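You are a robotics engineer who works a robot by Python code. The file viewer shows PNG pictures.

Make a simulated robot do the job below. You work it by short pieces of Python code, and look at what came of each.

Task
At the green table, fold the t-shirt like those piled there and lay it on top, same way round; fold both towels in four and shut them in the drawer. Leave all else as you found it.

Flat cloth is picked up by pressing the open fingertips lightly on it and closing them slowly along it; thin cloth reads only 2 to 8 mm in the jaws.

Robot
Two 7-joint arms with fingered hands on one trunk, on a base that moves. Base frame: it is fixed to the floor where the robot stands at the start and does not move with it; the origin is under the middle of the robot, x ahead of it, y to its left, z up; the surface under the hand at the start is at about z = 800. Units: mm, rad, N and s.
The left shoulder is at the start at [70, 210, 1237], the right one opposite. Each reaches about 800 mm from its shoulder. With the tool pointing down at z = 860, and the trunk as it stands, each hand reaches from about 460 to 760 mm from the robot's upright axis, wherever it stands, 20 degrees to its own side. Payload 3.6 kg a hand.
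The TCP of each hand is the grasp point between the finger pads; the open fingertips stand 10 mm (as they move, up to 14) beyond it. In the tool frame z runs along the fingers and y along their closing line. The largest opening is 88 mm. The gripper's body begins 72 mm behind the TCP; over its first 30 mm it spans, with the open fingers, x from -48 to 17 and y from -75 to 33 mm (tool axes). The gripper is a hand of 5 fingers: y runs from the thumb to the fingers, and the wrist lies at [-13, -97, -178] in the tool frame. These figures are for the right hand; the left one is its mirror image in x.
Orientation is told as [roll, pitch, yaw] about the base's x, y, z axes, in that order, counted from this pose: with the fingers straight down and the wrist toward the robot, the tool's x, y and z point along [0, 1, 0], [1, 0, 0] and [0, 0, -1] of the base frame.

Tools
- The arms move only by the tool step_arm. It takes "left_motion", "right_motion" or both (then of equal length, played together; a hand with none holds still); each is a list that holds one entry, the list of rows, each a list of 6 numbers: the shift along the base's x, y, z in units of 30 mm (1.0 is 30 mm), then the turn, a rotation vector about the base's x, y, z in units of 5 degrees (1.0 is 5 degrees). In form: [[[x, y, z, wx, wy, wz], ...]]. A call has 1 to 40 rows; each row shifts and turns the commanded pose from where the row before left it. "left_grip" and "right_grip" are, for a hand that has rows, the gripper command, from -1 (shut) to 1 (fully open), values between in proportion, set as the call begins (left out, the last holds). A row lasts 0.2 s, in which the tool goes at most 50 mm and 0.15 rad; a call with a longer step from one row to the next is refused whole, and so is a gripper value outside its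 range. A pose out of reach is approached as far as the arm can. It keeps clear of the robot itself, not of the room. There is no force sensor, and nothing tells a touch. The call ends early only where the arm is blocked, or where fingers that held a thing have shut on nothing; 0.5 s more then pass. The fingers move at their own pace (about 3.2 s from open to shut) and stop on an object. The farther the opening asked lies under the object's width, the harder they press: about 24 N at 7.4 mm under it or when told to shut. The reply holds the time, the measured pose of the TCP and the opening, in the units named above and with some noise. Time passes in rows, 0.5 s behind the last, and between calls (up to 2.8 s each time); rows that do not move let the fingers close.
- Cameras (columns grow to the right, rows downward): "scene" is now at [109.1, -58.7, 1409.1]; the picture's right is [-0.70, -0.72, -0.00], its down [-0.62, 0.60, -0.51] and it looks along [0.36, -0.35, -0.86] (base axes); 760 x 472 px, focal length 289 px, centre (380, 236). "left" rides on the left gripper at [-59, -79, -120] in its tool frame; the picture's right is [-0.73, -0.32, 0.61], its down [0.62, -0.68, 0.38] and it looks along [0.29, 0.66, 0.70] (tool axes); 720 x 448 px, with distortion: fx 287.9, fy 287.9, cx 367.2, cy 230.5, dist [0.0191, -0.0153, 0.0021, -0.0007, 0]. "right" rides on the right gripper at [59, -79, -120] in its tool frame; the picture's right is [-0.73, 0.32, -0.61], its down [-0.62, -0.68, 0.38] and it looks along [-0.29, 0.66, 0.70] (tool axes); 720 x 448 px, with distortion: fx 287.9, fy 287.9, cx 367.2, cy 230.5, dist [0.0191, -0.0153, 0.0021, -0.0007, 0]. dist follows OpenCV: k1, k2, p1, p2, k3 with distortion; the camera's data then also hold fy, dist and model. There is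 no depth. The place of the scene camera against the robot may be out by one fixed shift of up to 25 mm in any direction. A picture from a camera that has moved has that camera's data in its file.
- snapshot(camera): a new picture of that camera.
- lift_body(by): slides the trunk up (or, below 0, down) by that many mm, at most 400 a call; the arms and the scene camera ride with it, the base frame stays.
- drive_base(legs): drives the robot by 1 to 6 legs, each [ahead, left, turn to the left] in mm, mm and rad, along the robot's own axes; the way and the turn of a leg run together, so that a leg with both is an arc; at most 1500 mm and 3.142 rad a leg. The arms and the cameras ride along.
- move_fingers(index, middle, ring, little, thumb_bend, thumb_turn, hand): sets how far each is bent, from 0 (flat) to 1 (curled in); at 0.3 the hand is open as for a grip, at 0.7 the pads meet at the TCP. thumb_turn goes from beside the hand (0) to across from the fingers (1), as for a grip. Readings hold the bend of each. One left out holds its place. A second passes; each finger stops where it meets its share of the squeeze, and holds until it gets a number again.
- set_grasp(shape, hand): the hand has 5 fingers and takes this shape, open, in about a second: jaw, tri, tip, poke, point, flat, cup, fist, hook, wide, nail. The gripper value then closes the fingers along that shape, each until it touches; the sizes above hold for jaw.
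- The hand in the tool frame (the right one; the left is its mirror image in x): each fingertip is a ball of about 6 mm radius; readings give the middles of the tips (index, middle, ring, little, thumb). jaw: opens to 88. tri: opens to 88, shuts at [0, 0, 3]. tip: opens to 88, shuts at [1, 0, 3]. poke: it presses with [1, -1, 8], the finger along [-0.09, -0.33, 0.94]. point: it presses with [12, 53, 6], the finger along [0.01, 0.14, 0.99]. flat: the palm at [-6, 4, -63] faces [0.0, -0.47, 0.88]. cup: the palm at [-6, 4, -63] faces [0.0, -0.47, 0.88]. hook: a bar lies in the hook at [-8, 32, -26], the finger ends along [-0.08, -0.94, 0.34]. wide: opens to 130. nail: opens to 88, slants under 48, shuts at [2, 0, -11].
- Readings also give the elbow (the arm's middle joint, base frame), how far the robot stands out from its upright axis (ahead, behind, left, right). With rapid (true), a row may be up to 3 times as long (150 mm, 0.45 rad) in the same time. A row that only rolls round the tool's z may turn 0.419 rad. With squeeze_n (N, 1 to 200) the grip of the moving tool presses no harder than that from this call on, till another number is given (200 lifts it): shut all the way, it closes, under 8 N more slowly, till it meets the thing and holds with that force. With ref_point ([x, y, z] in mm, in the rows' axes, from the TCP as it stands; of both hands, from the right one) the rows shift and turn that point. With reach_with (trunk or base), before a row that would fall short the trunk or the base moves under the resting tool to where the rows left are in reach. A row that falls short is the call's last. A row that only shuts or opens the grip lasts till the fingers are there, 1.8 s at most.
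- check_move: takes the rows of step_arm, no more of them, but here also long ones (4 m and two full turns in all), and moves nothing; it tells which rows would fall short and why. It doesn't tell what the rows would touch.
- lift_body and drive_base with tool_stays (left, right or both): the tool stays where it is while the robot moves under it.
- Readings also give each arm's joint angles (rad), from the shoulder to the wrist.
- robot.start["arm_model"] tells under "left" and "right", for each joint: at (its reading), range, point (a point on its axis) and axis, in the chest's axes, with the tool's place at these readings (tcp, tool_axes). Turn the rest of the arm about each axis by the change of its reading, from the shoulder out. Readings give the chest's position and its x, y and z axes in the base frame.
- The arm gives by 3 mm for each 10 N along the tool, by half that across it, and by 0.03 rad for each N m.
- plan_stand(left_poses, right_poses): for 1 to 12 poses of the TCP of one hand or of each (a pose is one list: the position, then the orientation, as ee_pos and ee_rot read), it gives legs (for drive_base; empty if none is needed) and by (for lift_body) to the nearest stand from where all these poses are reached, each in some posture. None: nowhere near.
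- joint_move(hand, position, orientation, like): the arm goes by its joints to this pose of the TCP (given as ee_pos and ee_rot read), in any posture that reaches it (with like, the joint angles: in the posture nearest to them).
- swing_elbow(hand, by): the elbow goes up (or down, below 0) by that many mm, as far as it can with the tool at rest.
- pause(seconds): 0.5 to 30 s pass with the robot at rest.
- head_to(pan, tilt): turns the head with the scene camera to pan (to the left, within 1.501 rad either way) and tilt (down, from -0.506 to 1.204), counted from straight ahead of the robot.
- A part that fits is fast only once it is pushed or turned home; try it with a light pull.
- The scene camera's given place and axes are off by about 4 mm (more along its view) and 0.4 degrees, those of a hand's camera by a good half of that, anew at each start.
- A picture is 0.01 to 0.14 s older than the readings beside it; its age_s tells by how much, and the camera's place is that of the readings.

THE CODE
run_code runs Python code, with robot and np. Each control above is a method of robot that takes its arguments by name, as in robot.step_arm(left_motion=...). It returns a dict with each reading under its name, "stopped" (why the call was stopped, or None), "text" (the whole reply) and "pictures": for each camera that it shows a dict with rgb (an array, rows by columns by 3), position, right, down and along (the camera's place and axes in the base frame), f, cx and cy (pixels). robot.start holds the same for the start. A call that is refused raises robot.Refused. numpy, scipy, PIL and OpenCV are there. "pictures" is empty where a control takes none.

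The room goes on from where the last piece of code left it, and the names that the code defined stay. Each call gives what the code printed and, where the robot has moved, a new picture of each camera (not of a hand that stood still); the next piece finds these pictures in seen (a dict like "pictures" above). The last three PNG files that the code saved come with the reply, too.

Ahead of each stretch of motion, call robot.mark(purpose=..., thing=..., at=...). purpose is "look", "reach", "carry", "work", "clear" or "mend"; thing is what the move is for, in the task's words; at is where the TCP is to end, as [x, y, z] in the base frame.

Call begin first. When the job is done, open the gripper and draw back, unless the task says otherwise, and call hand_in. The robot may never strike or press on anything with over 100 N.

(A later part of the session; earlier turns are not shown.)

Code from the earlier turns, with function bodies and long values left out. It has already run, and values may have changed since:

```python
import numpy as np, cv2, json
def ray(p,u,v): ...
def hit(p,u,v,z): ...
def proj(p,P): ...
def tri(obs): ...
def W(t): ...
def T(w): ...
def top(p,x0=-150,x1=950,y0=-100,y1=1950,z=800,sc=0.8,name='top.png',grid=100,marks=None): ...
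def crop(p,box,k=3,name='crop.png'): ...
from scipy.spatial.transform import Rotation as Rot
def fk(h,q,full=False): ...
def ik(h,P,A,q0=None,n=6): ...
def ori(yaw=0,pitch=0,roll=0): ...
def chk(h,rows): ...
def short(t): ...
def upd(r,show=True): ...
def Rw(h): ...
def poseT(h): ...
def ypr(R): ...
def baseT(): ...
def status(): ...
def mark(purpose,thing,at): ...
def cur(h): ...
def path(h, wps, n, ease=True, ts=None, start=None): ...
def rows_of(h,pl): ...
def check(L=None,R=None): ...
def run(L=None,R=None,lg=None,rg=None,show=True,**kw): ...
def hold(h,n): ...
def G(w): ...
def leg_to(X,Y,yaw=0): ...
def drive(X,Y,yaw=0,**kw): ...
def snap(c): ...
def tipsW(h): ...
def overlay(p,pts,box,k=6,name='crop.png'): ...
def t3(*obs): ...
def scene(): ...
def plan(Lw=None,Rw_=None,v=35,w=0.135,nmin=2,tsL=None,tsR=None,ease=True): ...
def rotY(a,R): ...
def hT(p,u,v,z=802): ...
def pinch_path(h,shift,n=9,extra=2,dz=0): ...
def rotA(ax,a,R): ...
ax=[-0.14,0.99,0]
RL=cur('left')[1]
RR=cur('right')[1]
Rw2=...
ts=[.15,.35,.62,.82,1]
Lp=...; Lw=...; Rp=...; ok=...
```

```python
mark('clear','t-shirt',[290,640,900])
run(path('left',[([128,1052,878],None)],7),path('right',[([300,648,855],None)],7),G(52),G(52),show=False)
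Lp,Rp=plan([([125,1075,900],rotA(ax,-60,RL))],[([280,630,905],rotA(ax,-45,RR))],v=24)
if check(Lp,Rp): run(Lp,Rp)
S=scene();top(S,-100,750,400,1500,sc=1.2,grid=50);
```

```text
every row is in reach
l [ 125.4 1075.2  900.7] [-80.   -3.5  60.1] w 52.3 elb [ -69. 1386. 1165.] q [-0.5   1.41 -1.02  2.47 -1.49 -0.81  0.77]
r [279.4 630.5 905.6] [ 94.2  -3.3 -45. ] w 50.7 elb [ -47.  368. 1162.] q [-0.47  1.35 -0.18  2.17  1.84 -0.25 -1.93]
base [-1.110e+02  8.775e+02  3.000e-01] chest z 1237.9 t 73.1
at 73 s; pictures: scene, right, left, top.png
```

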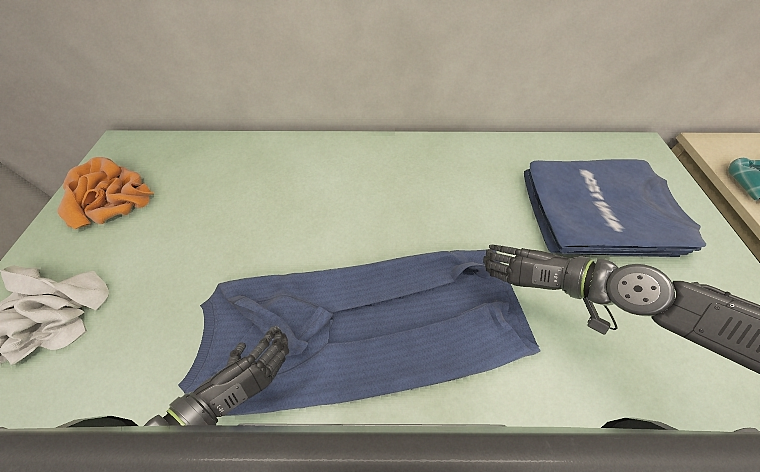

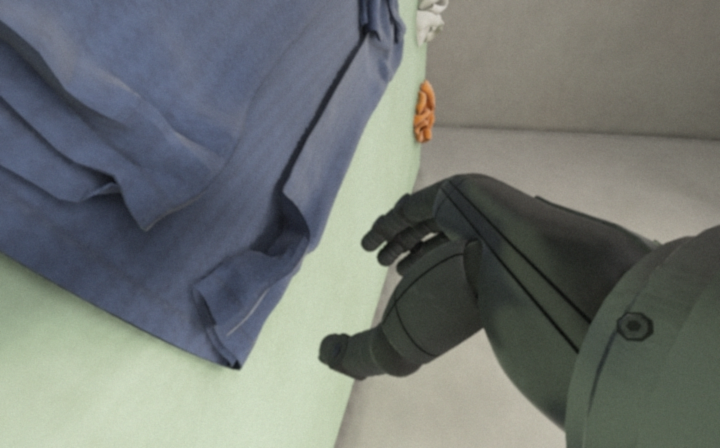

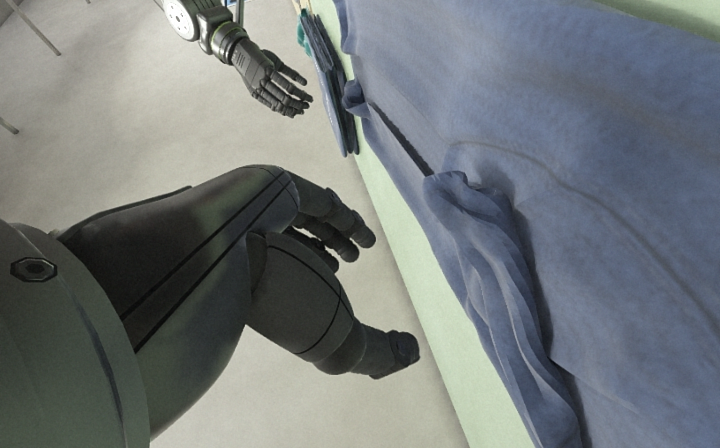

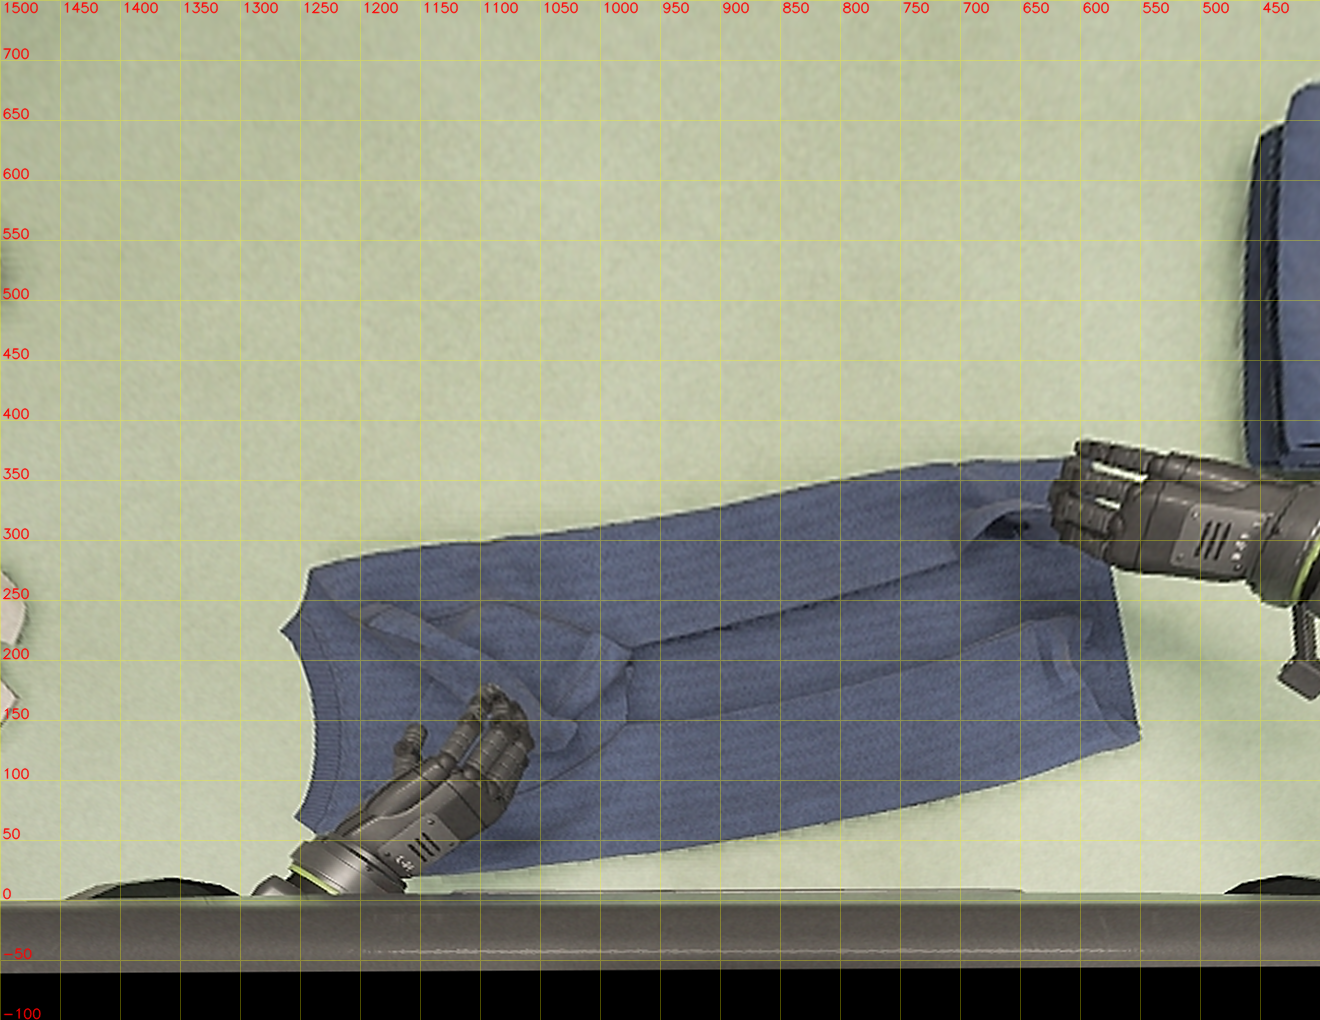

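```python
def relpose(b,cz,p,R):
    Rb=Rot.from_euler('z',b[2],degrees=True).as_matrix()
    return Rb.T@(np.array(p,float)-[b[0],b[1],cz]),Rb.T@R
def feas(h,b,cz,p,R,q0=None,n=4):
    P,A=relpose(b,cz,p,R);e,q=ik(h,P,A,q0 if q0 is not None else ([0.8,0.7,-1.1,1.3,1.5,-0.9,-0.5]),n)
    _,_,pts=fk(h,q,True)
    return e,q,np.linalg.norm(pts[5]-pts[1]),pts[3][2]+cz
def rep(b,cz,L=None,R=None):
    for h,x in(('left',L),('right',R)):
        if x is None: continue
        e,q,d,ez=feas(h,b,cz,*x);print(h[0],np.round(x[0]),'err %.0f'%e,'d %.0f'%d,'elbz %.0f'%ez,q.round(2))
rotX=lambda a,R: rotA([1,0,0],a,R)
b=(-270,1010,0)
rep(b,1237,([255,1200,810],ori(-82)),([38,1180,810],ori(95)))
rep(b,1237,([280,1000,1035],rotY(-25,ori(-82))),([65,970,1040],rotX(25,ori(95))))
b=(-200,790,0)
rep(b,1237,([312,790,1035],rotY(-25,ori(-82))),([97,760,1040],rotX(25,ori(95))))
rep(b,1237,([329,681,830],rotY(-10,ori(-82))),([117,640,830],rotX(30,ori(95))))
```

```text
l [ 255 1200  810] err 0 d 524 elbz 1067 [ 0.79  0.68 -1.05  1.22  1.65 -1.05 -1.22]
r [  38 1180  810] err 0 d 458 elbz 1004 [ 0.7   0.1  -1.45  1.6   0.87 -0.97 -0.28]
l [ 280 1000 1035] err 0 d 426 elbz 1128 [ 1.13  0.49 -1.14  1.76  1.07 -1.04 -0.42]
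r [  65  970 1040] err 0 d 297 elbz 1070 [ 0.55  0.87 -0.69  2.3   1.7  -1.01 -0.67]
l [ 312  790 1035] err 0 d 387 elbz 1118 [ 1.08  0.56 -1.11  1.94  1.02 -1.09 -0.33]
r [  97  760 1040] err 0 d 261 elbz 1086 [ 0.58  0.95 -0.81  2.44  1.62 -0.89 -0.57]
l [329 681 830] err 0 d 536 elbz 1067 [ 0.97  0.11 -1.39  1.13  1.18 -0.74 -0.57]
r [117 640 830] err 0 d 420 elbz 1064 [ 0.13  1.02 -0.78  1.79  2.19 -0.91 -1.81]
at 73 s; pictures: none, as the robot has not moved
```

```python
mark('reach','t-shirt',[255,1200,830])
drive(-270,1010,0.3)
Lp,Rp=plan([([120,1210,915],rotY(-32,ori(-82))),([240,1203,870],rotY(-6,ori(-82))),([255,1202,835],ori(-82))],
           [([85,930,925],rotY(-20,ori(94))),([42,1150,875],ori(95)),([40,1178,835],ori(95))],v=38,tsL=[.4,.8,1],tsR=[.4,.8,1])
print(len(Lp))
if check(Lp,Rp):
    run(Lp,Rp)
    S=scene();top(S,-100,750,400,1500,sc=1.2,grid=50);
```

```text
l [ -32.4 1205.1  900.5] [-79.9  -3.4  60. ] w 52.3 elb [-230. 1518. 1165.] q [-0.5   1.41 -1.02  2.47 -1.49 -0.81  0.77]
r [122.7 760.5 904.1] [ 94.3  -3.5 -45. ] w 50.7 elb [-207.  501. 1161.] q [-0.47  1.35 -0.18  2.17  1.85 -0.26 -1.94]
base [-2.7440e+02  1.0114e+03  4.0000e-01] chest z 1237.9 t 74.9
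24
left hand would fall short: row 4 (row 4: joint 4 at its end (1 is at the shoulder); short by 15.0 mm and 0.052 rad; another posture of the arm reaches the last pose; with reach_with the robot looks for a place from which the rows are in reach)
at 75 s; pictures: scene, right, left
```

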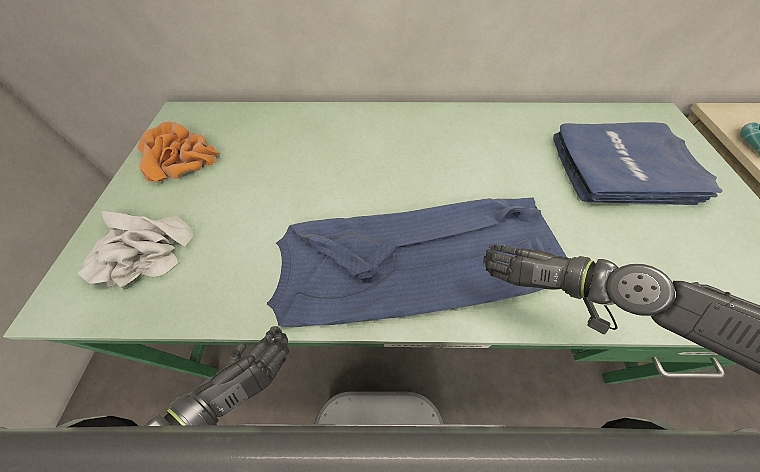

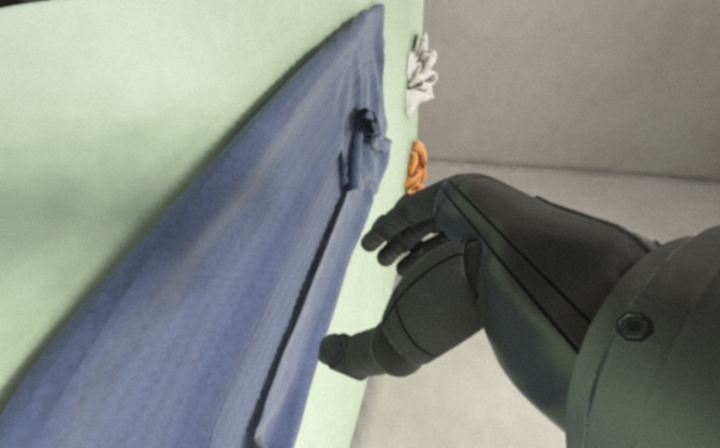

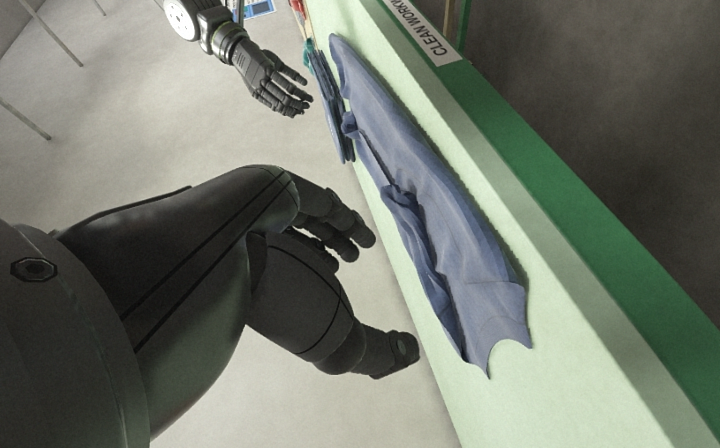

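```python
S=scene();top(S,-100,750,400,1500,sc=1.2,grid=50);
Lp,Rp=plan([([130,1225,895],rotY(-50,ori(-81))),([240,1205,868],rotY(-8,ori(-82))),([255,1202,835],ori(-82))],
           [([85,930,925],rotY(-20,ori(94))),([42,1150,875],ori(95)),([40,1178,835],ori(95))],v=38,tsL=[.3,.8,1],tsR=[.4,.8,1])
print(len(Lp))
if check(Lp,Rp):
    run(Lp,Rp)
```

```text
24
every row is in reach
l [ 253.1 1204.3  835.4] [-81.9  -0.3   0.1] w 52.3 elb [  54. 1385. 1217.] q [ 1.57  0.62 -2.41  1.29 -0.25  0.58  1.41]
r [  37.8 1179.9  836.6] [95.1  0.2 -0.2] w 50.7 elb [  -7.  799. 1000.] q [ 0.66  0.1  -1.36  1.67  0.83 -1.08 -0.27]
base [-2.7480e+02  1.0117e+03  4.0000e-01] chest z 1238.6 t 81.1
at 81 s; pictures: scene, right, left, top.png
```

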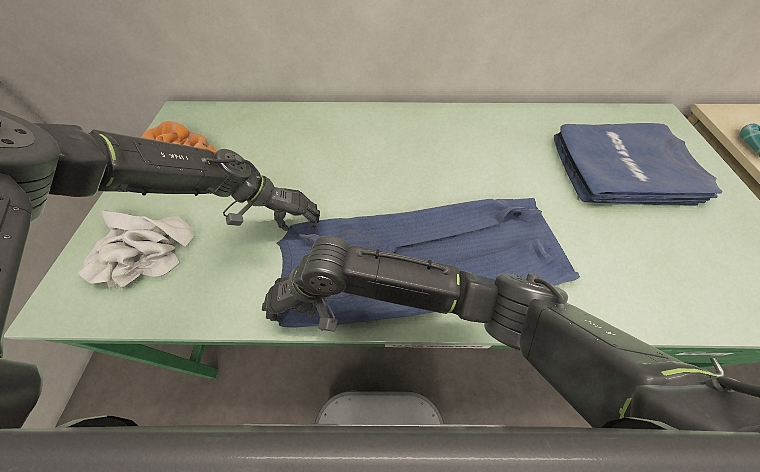

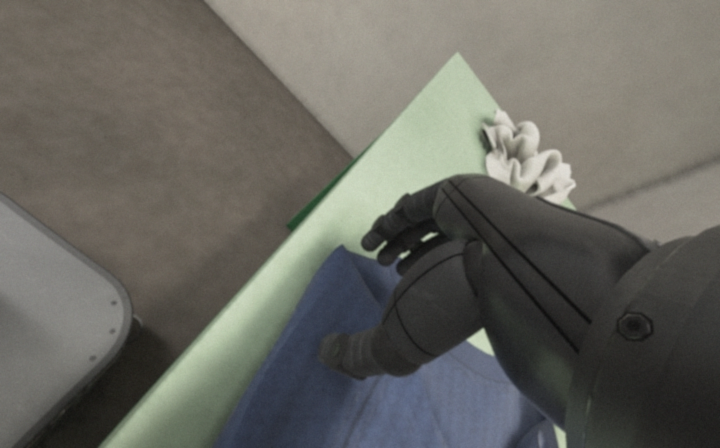

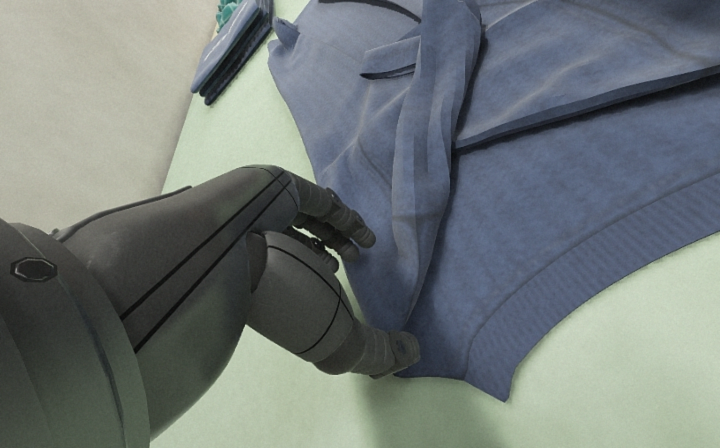

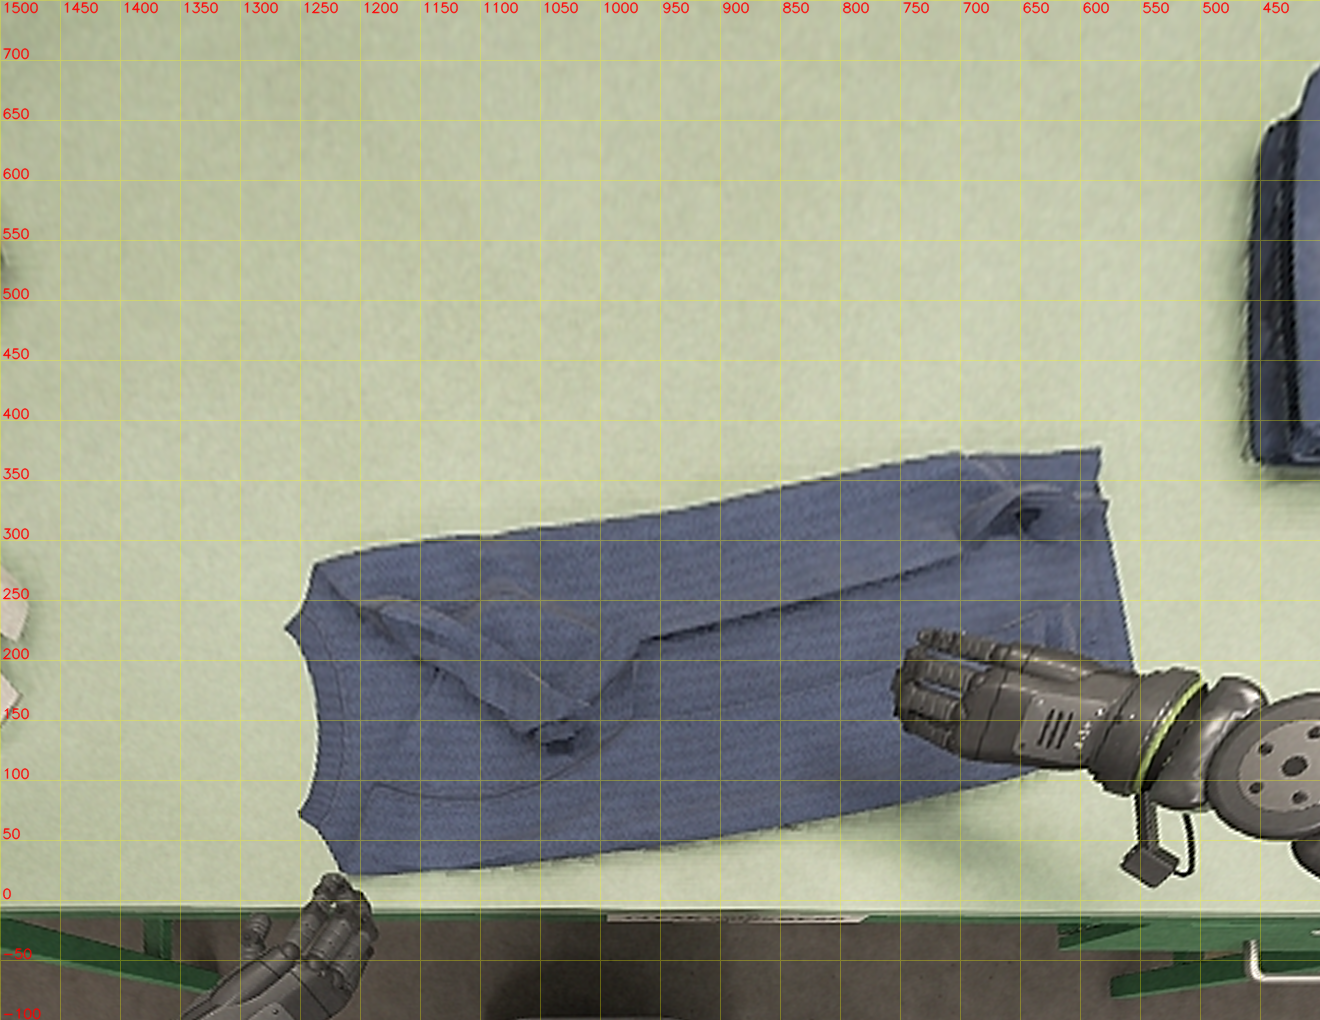

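```python
print(hT(seen['right'],342,245,804).round(),hT(seen['left'],393,377,804).round(),hT(seen['left'],507,402,803).round())
mark('reach','t-shirt',[42,1178,810])
run(path('left',[([259,1200,810],None)],3),path('right',[([40,1177,810],None)],3))
print(T(tipsW('left')).round(1),T(tipsW('right')).round(1))
```

```text
[  27. 1218.  804.] [ 276. 1242.  804.] [ 224. 1268.  803.]
l [ 256.9 1201.3  812.7] [-82.   -0.6   0.1] w 51.9 elb [  53. 1380. 1188.] q [ 1.45  0.61 -2.3   1.2  -0.33  0.61  1.44]
r [  36.9 1179.2  812.8] [95.1  0.3 -0.2] w 52.6 elb [-14. 799. 994.] q [ 0.64  0.1  -1.38  1.61  0.83 -1.02 -0.31]
base [-2.7480e+02  1.0117e+03  4.0000e-01] chest z 1237.7 t 82.3
[[ 256.4 1168.3  809.5]
 [ 269.7 1171.   810.1]
 [ 284.4 1172.7  812.6]
 [ 297.2 1172.4  822.8]
 [ 251.8 1234.1  811.2]] [[  29.4 1210.8  810.5]
 [  43.4 1211.6  809.4]
 [  56.5 1213.9  813. ]
 [  69.3 1216.2  822.7]
 [  39.7 1146.6  810.2]]
at 82 s; pictures: scene, right, left
```

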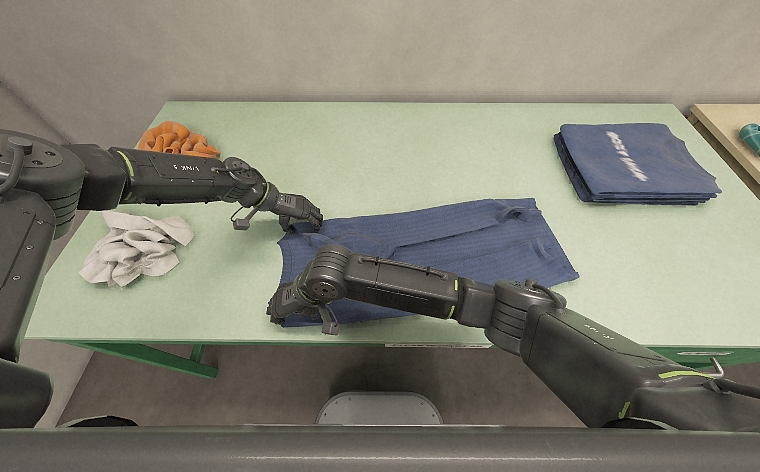

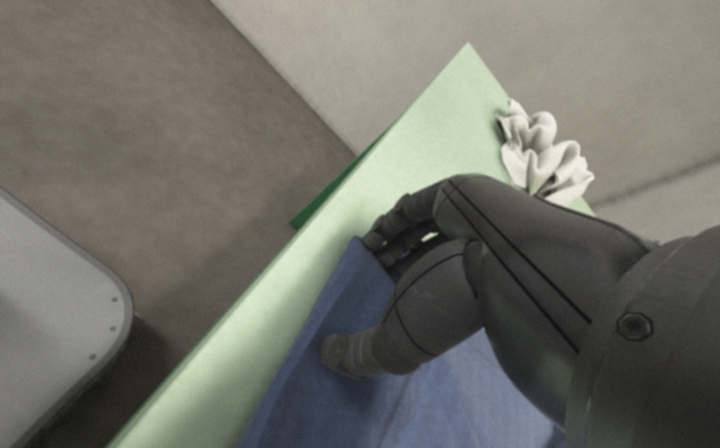

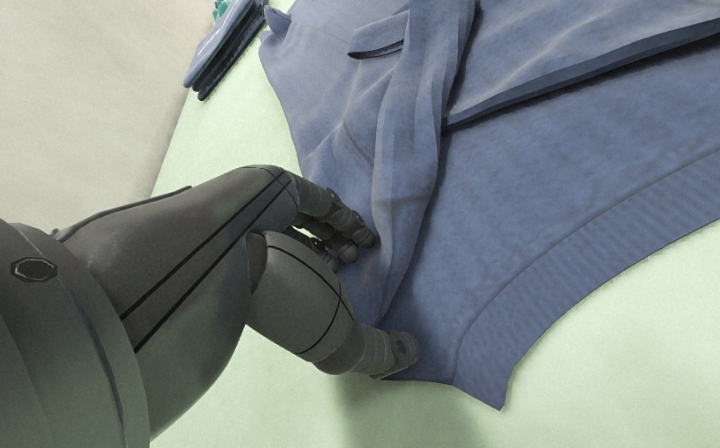

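```python
run(pinch_path('left',20),pinch_path('right',-20),-1,-1)
crop(seen['right'],(240,160,500,420),3.5,'a.png');crop(seen['left'],(240,160,540,420),3.5,'b.png')
```

```text
l [ 260.1 1182.   813.5] [-81.8  -0.2   0.2] w 0.0 elb [  57. 1373. 1185.] q [ 1.44  0.59 -2.26  1.2  -0.41  0.59  1.52]
r [  39.1 1159.2  813.5] [95.2  0.3 -0.3] w 0.0 elb [-14. 780. 994.] q [ 0.64  0.16 -1.37  1.67  0.84 -1.03 -0.32]
base [-2.7470e+02  1.0118e+03  4.0000e-01] chest z 1237.6 t 85.2
at 85 s; pictures: scene, right, left, a.png, b.png
```

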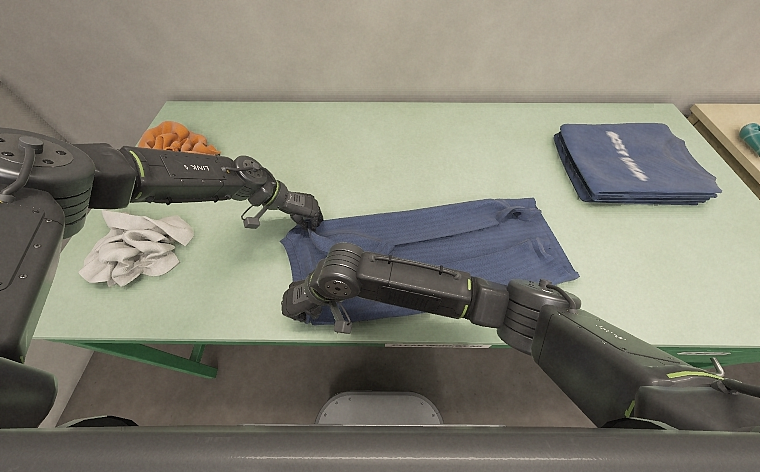

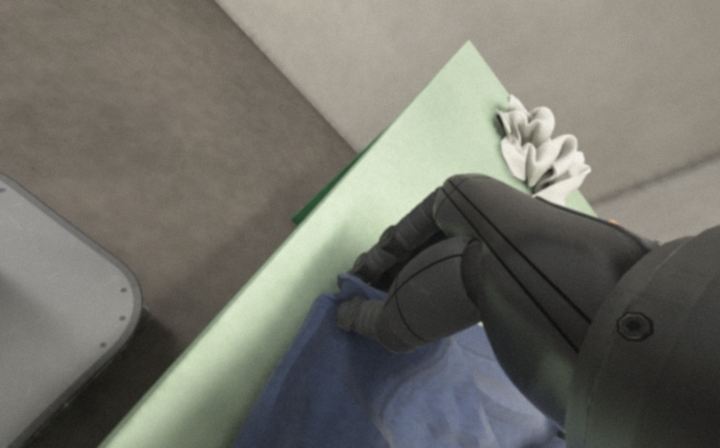

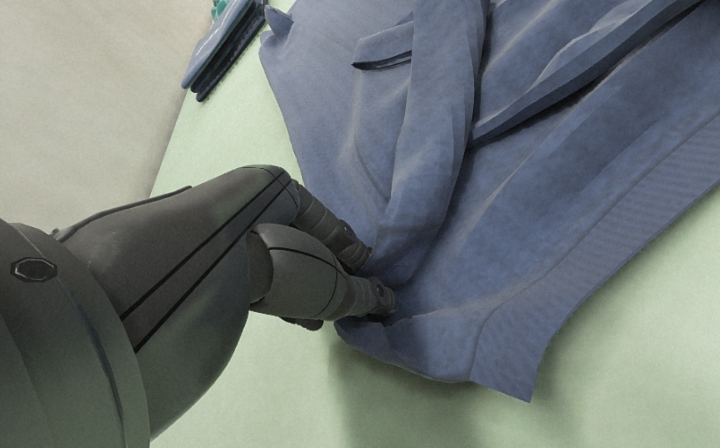

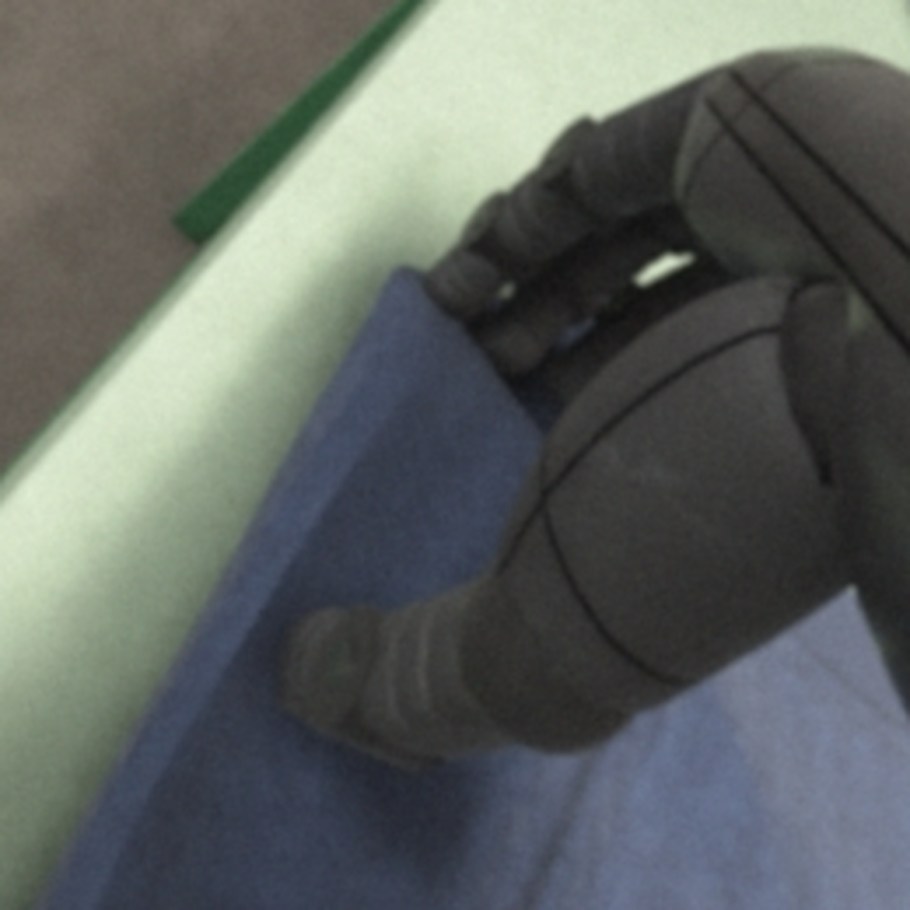

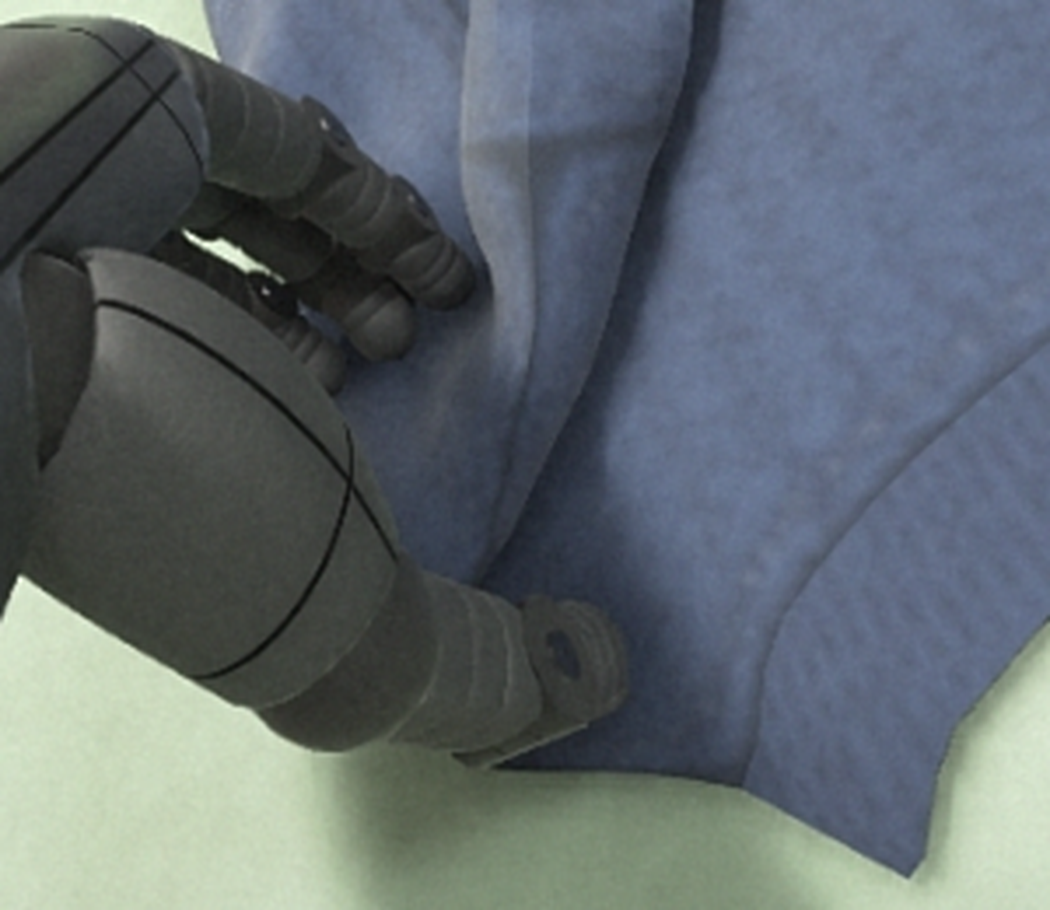

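```python
RL=cur('left')[1];RR=cur('right')[1]
ts=[.3,.65,1]
Lp,Rp=plan([([263,1162,880],rotY(-6,RL)),([272,1100,965],rotY(-15,RL)),([284,1015,1025],rotY(-22,RL))],
           [([42,1139,880],rotX(6,RR)),([51,1077,965],rotX(16,RR)),([64,990,1028],rotX(26,RR))],v=26,tsL=ts,tsR=ts)
print(len(Lp))
if check(Lp,Rp):
    mark('work','t-shirt',[64,990,1028])
    run(Lp,Rp)
```

```text
16
every row is in reach
l [ 282.1 1017.1 1024.9] [-82.3  -3.   22.1] w 0.0 elb [  61. 1286. 1376.] q [ 2.13  0.27 -2.51  1.74 -0.48  0.05  2.05]
r [  62.   991.8 1029.8] [ 95.6 -25.8  -2.7] w 0.0 elb [ -58.  581. 1072.] q [ 0.63  0.86 -0.84  2.31  1.63 -0.91 -0.62]
base [-2.7480e+02  1.0117e+03  4.0000e-01] chest z 1235.8 t 90.7
at 91 s; pictures: scene, right, left
```

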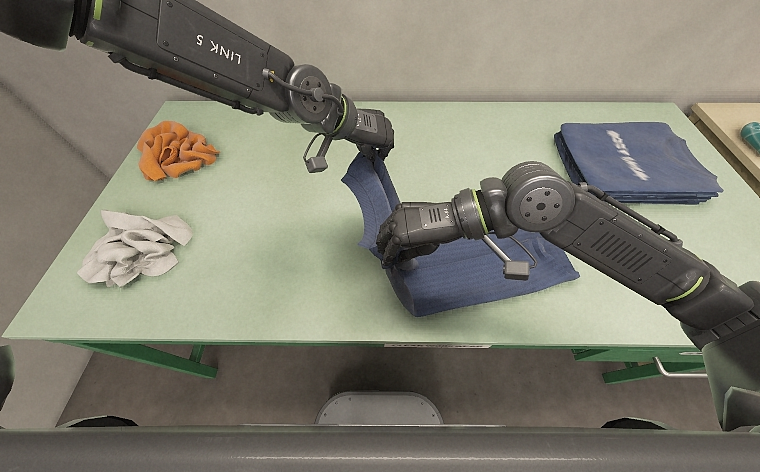

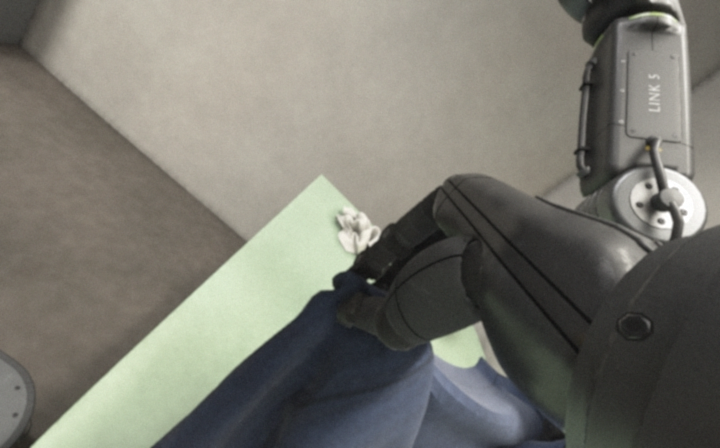

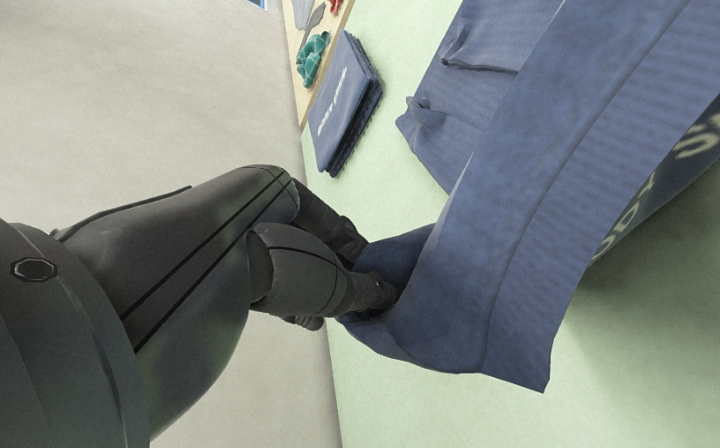

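```python
b=baseT()
mark('work','t-shirt',[94,780,1028])
drive(b[0]+32,b[1]-210,b[2])
S=scene();top(S,-100,750,200,1300,sc=1.2,grid=50);
```

```text
l [ 315.2  803.4 1024.5] [-82.3  -2.8  22.1] w 0.0 elb [  93. 1077. 1376.] q [ 2.13  0.28 -2.51  1.74 -0.48  0.05  2.04]
r [  95.3  778.2 1028.8] [ 95.6 -26.   -2.6] w 0.0 elb [ -24.  373. 1071.] q [ 0.63  0.85 -0.84  2.31  1.62 -0.91 -0.61]
base [-2.406e+02  8.018e+02  5.000e-01] chest z 1235.7 t 92.3
at 92 s; pictures: scene, right, left, top.png
```

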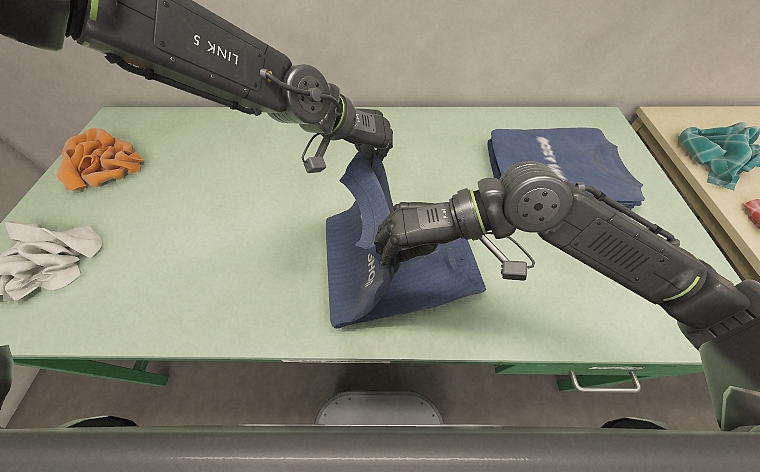

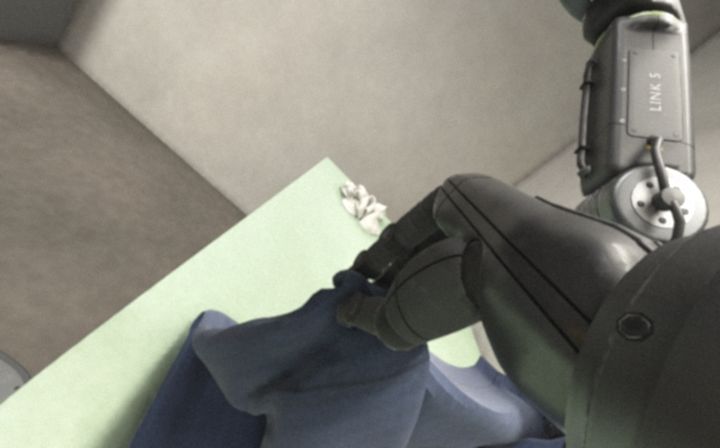

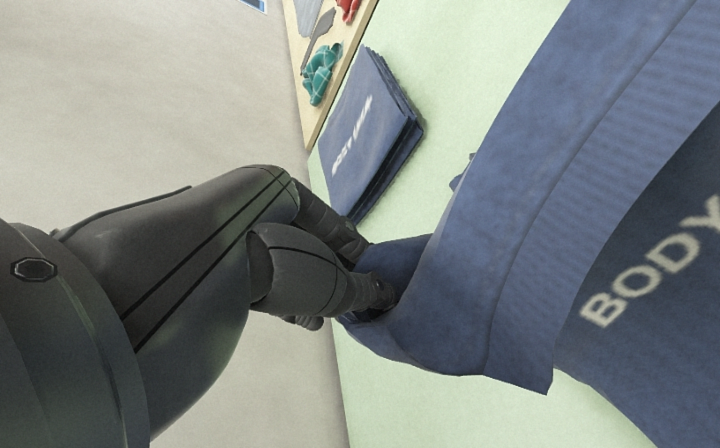

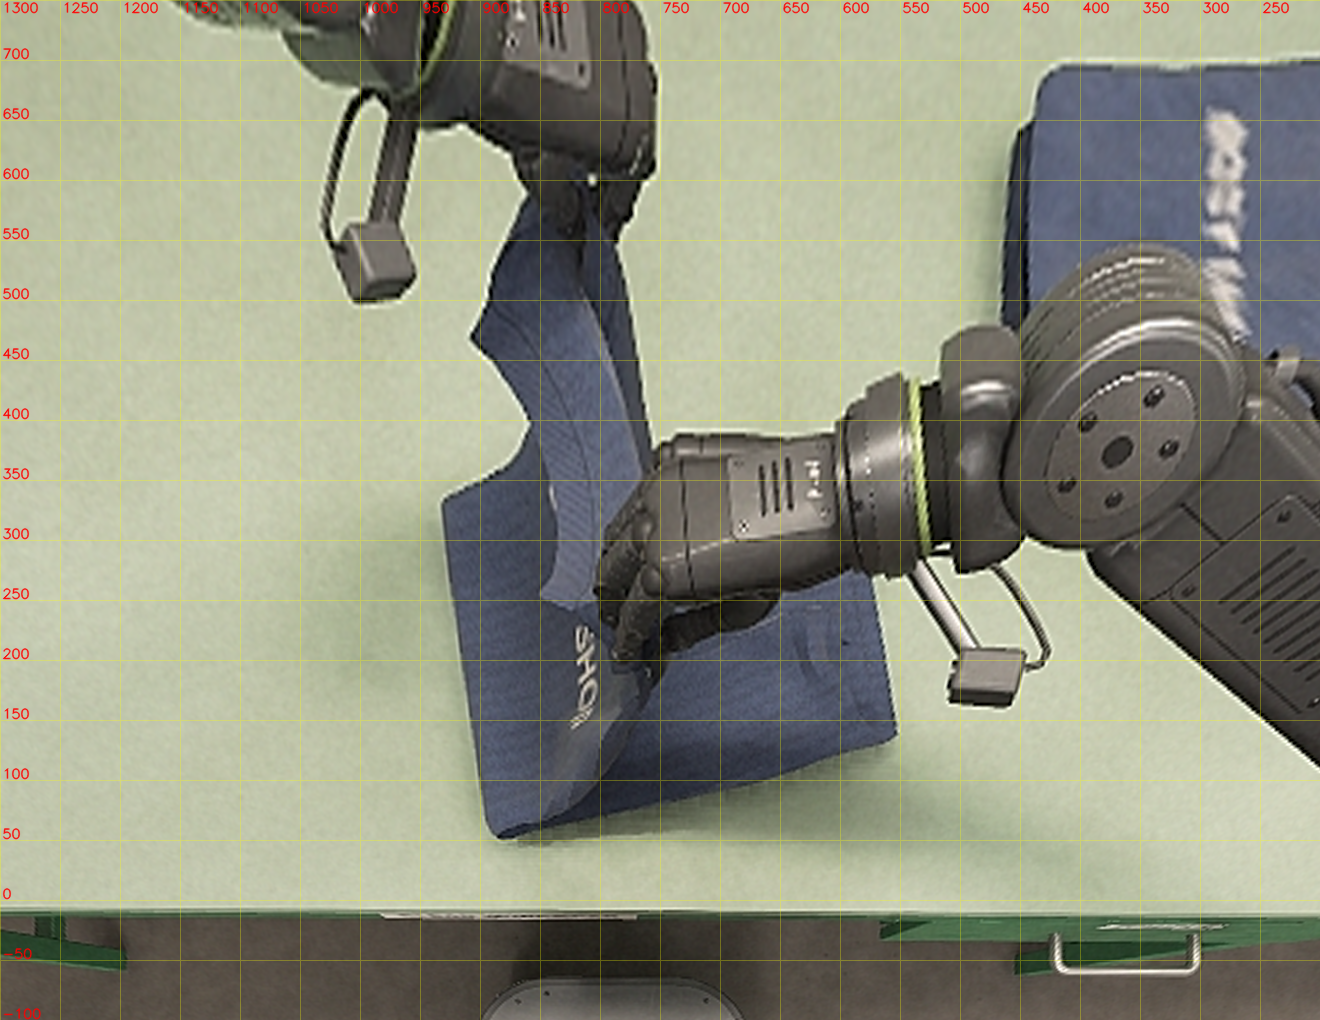

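```python
RL1=cur('left')[1];RR1=cur('right')[1]
ts=[.35,.7,1]
Lp,Rp=plan([([323,745,985],RL1),([331,695,920],RL1),([335,672,850],RL1)],
           [([104,715,988],rotX(3,RR1)),([113,662,922],rotX(6,RR1)),([117,638,850],rotX(8,RR1))],v=24,tsL=ts,tsR=ts)
print(len(Lp))
if check(Lp,Rp):
    mark('work','t-shirt',[117,638,850])
    run(Lp,Rp)
    S=scene();top(S,-100,750,200,1300,sc=1.2,grid=50);
```

```text
14
every row is in reach
l [333.7 675.5 850. ] [-82.3  -3.   22.1] w 0.0 elb [ 128.  943. 1213.] q [ 1.57 -0.17 -2.51  1.09 -0.41 -0.02  1.99]
r [116.5 642.  850.8] [ 96.2 -33.4  -3.5] w 0.0 elb [-116.  352. 1046.] q [ 0.15  0.94 -0.64  1.71  2.19 -1.06 -1.76]
base [-2.406e+02  8.018e+02  5.000e-01] chest z 1235.9 t 99.0
at 99 s; pictures: scene, right, left, top.png
```

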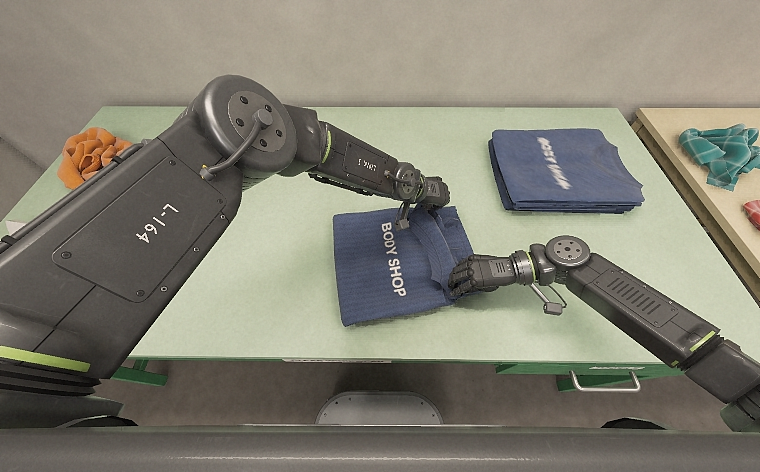

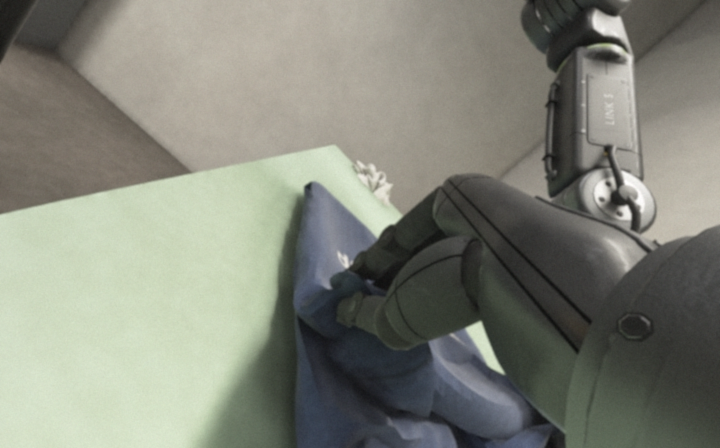

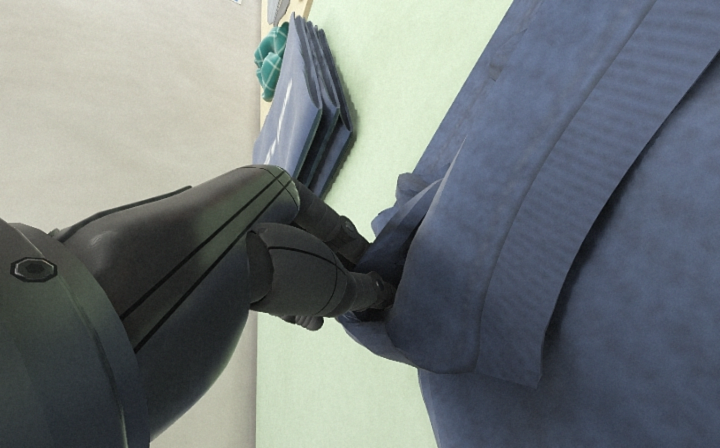

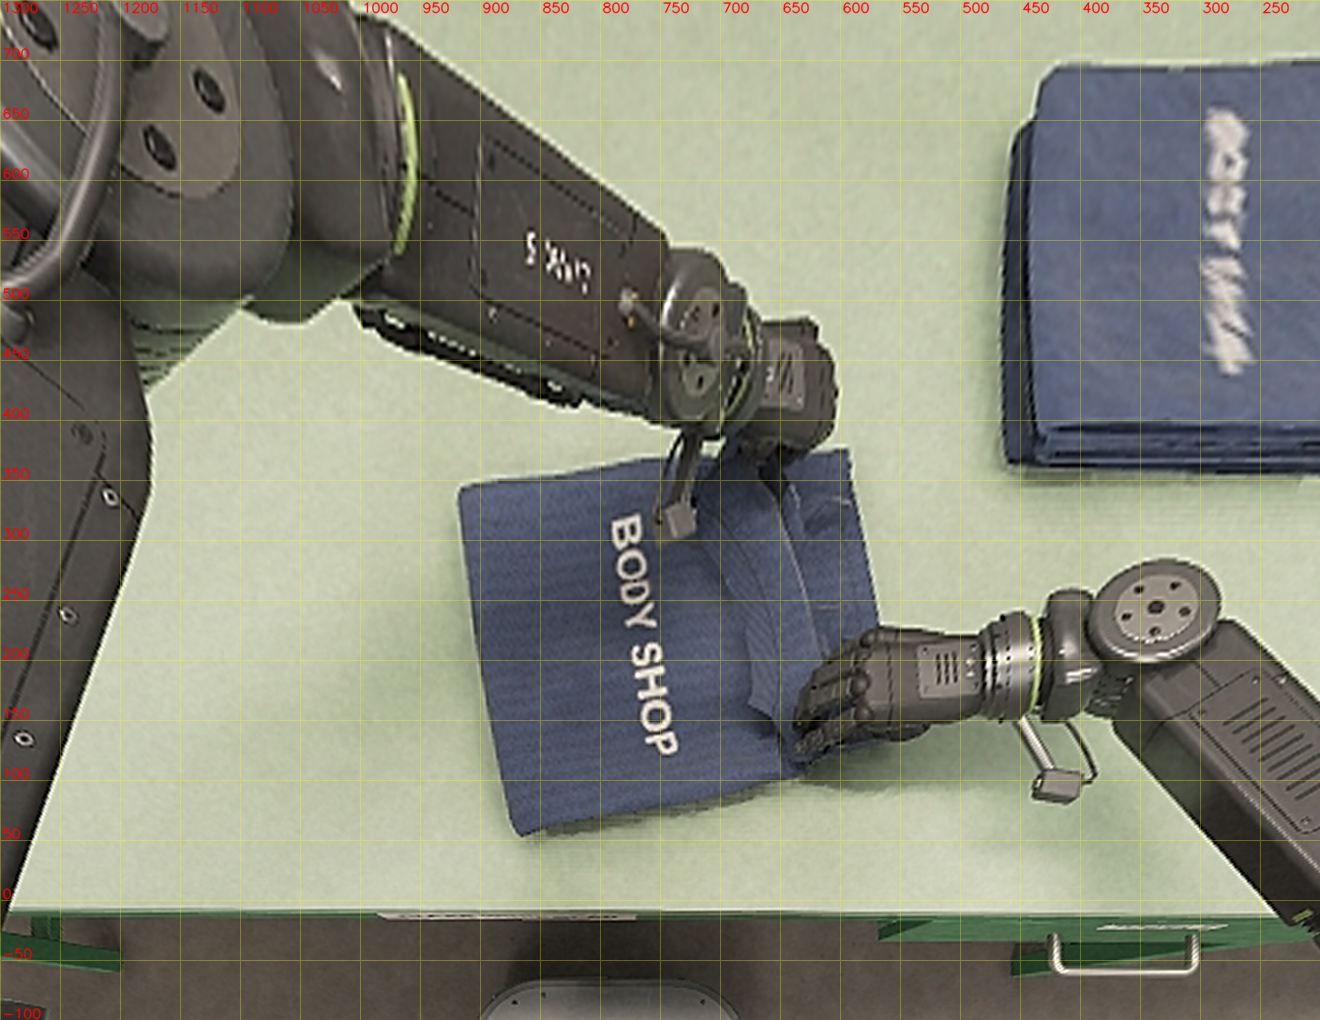

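```python
mark('clear','t-shirt',[125,590,905])
RL1=cur('left')[1];RR1=cur('right')[1]
run(path('left',[([336,662,846],None)],7),path('right',[([119,628,846],None)],7),G(60),G(60),show=False)
Lp,Rp=plan([([338,640,865],RL1),([335,660,925],RL1)],[([123,595,858],RR1),([125,580,915],rotX(-12,RR1))],v=22)
if check(Lp,Rp): run(Lp,Rp)
S=scene();top(S,-100,750,200,1300,sc=1.2,grid=50);
```

```text
every row is in reach
l [334.  662.8 925.6] [-82.3  -3.   22.2] w 61.2 elb [ 123.  935. 1281.] q [ 1.8  -0.2  -2.52  1.24 -0.3   0.01  2.05]
r [124.2 583.9 915. ] [ 95.5 -21.7  -2.2] w 60.5 elb [-117.  311. 1112.] q [ 0.2   1.18 -0.56  1.89  2.13 -1.08 -1.53]
base [-2.406e+02  8.018e+02  5.000e-01] chest z 1235.9 t 102.6
at 103 s; pictures: scene, right, left, top.png
```

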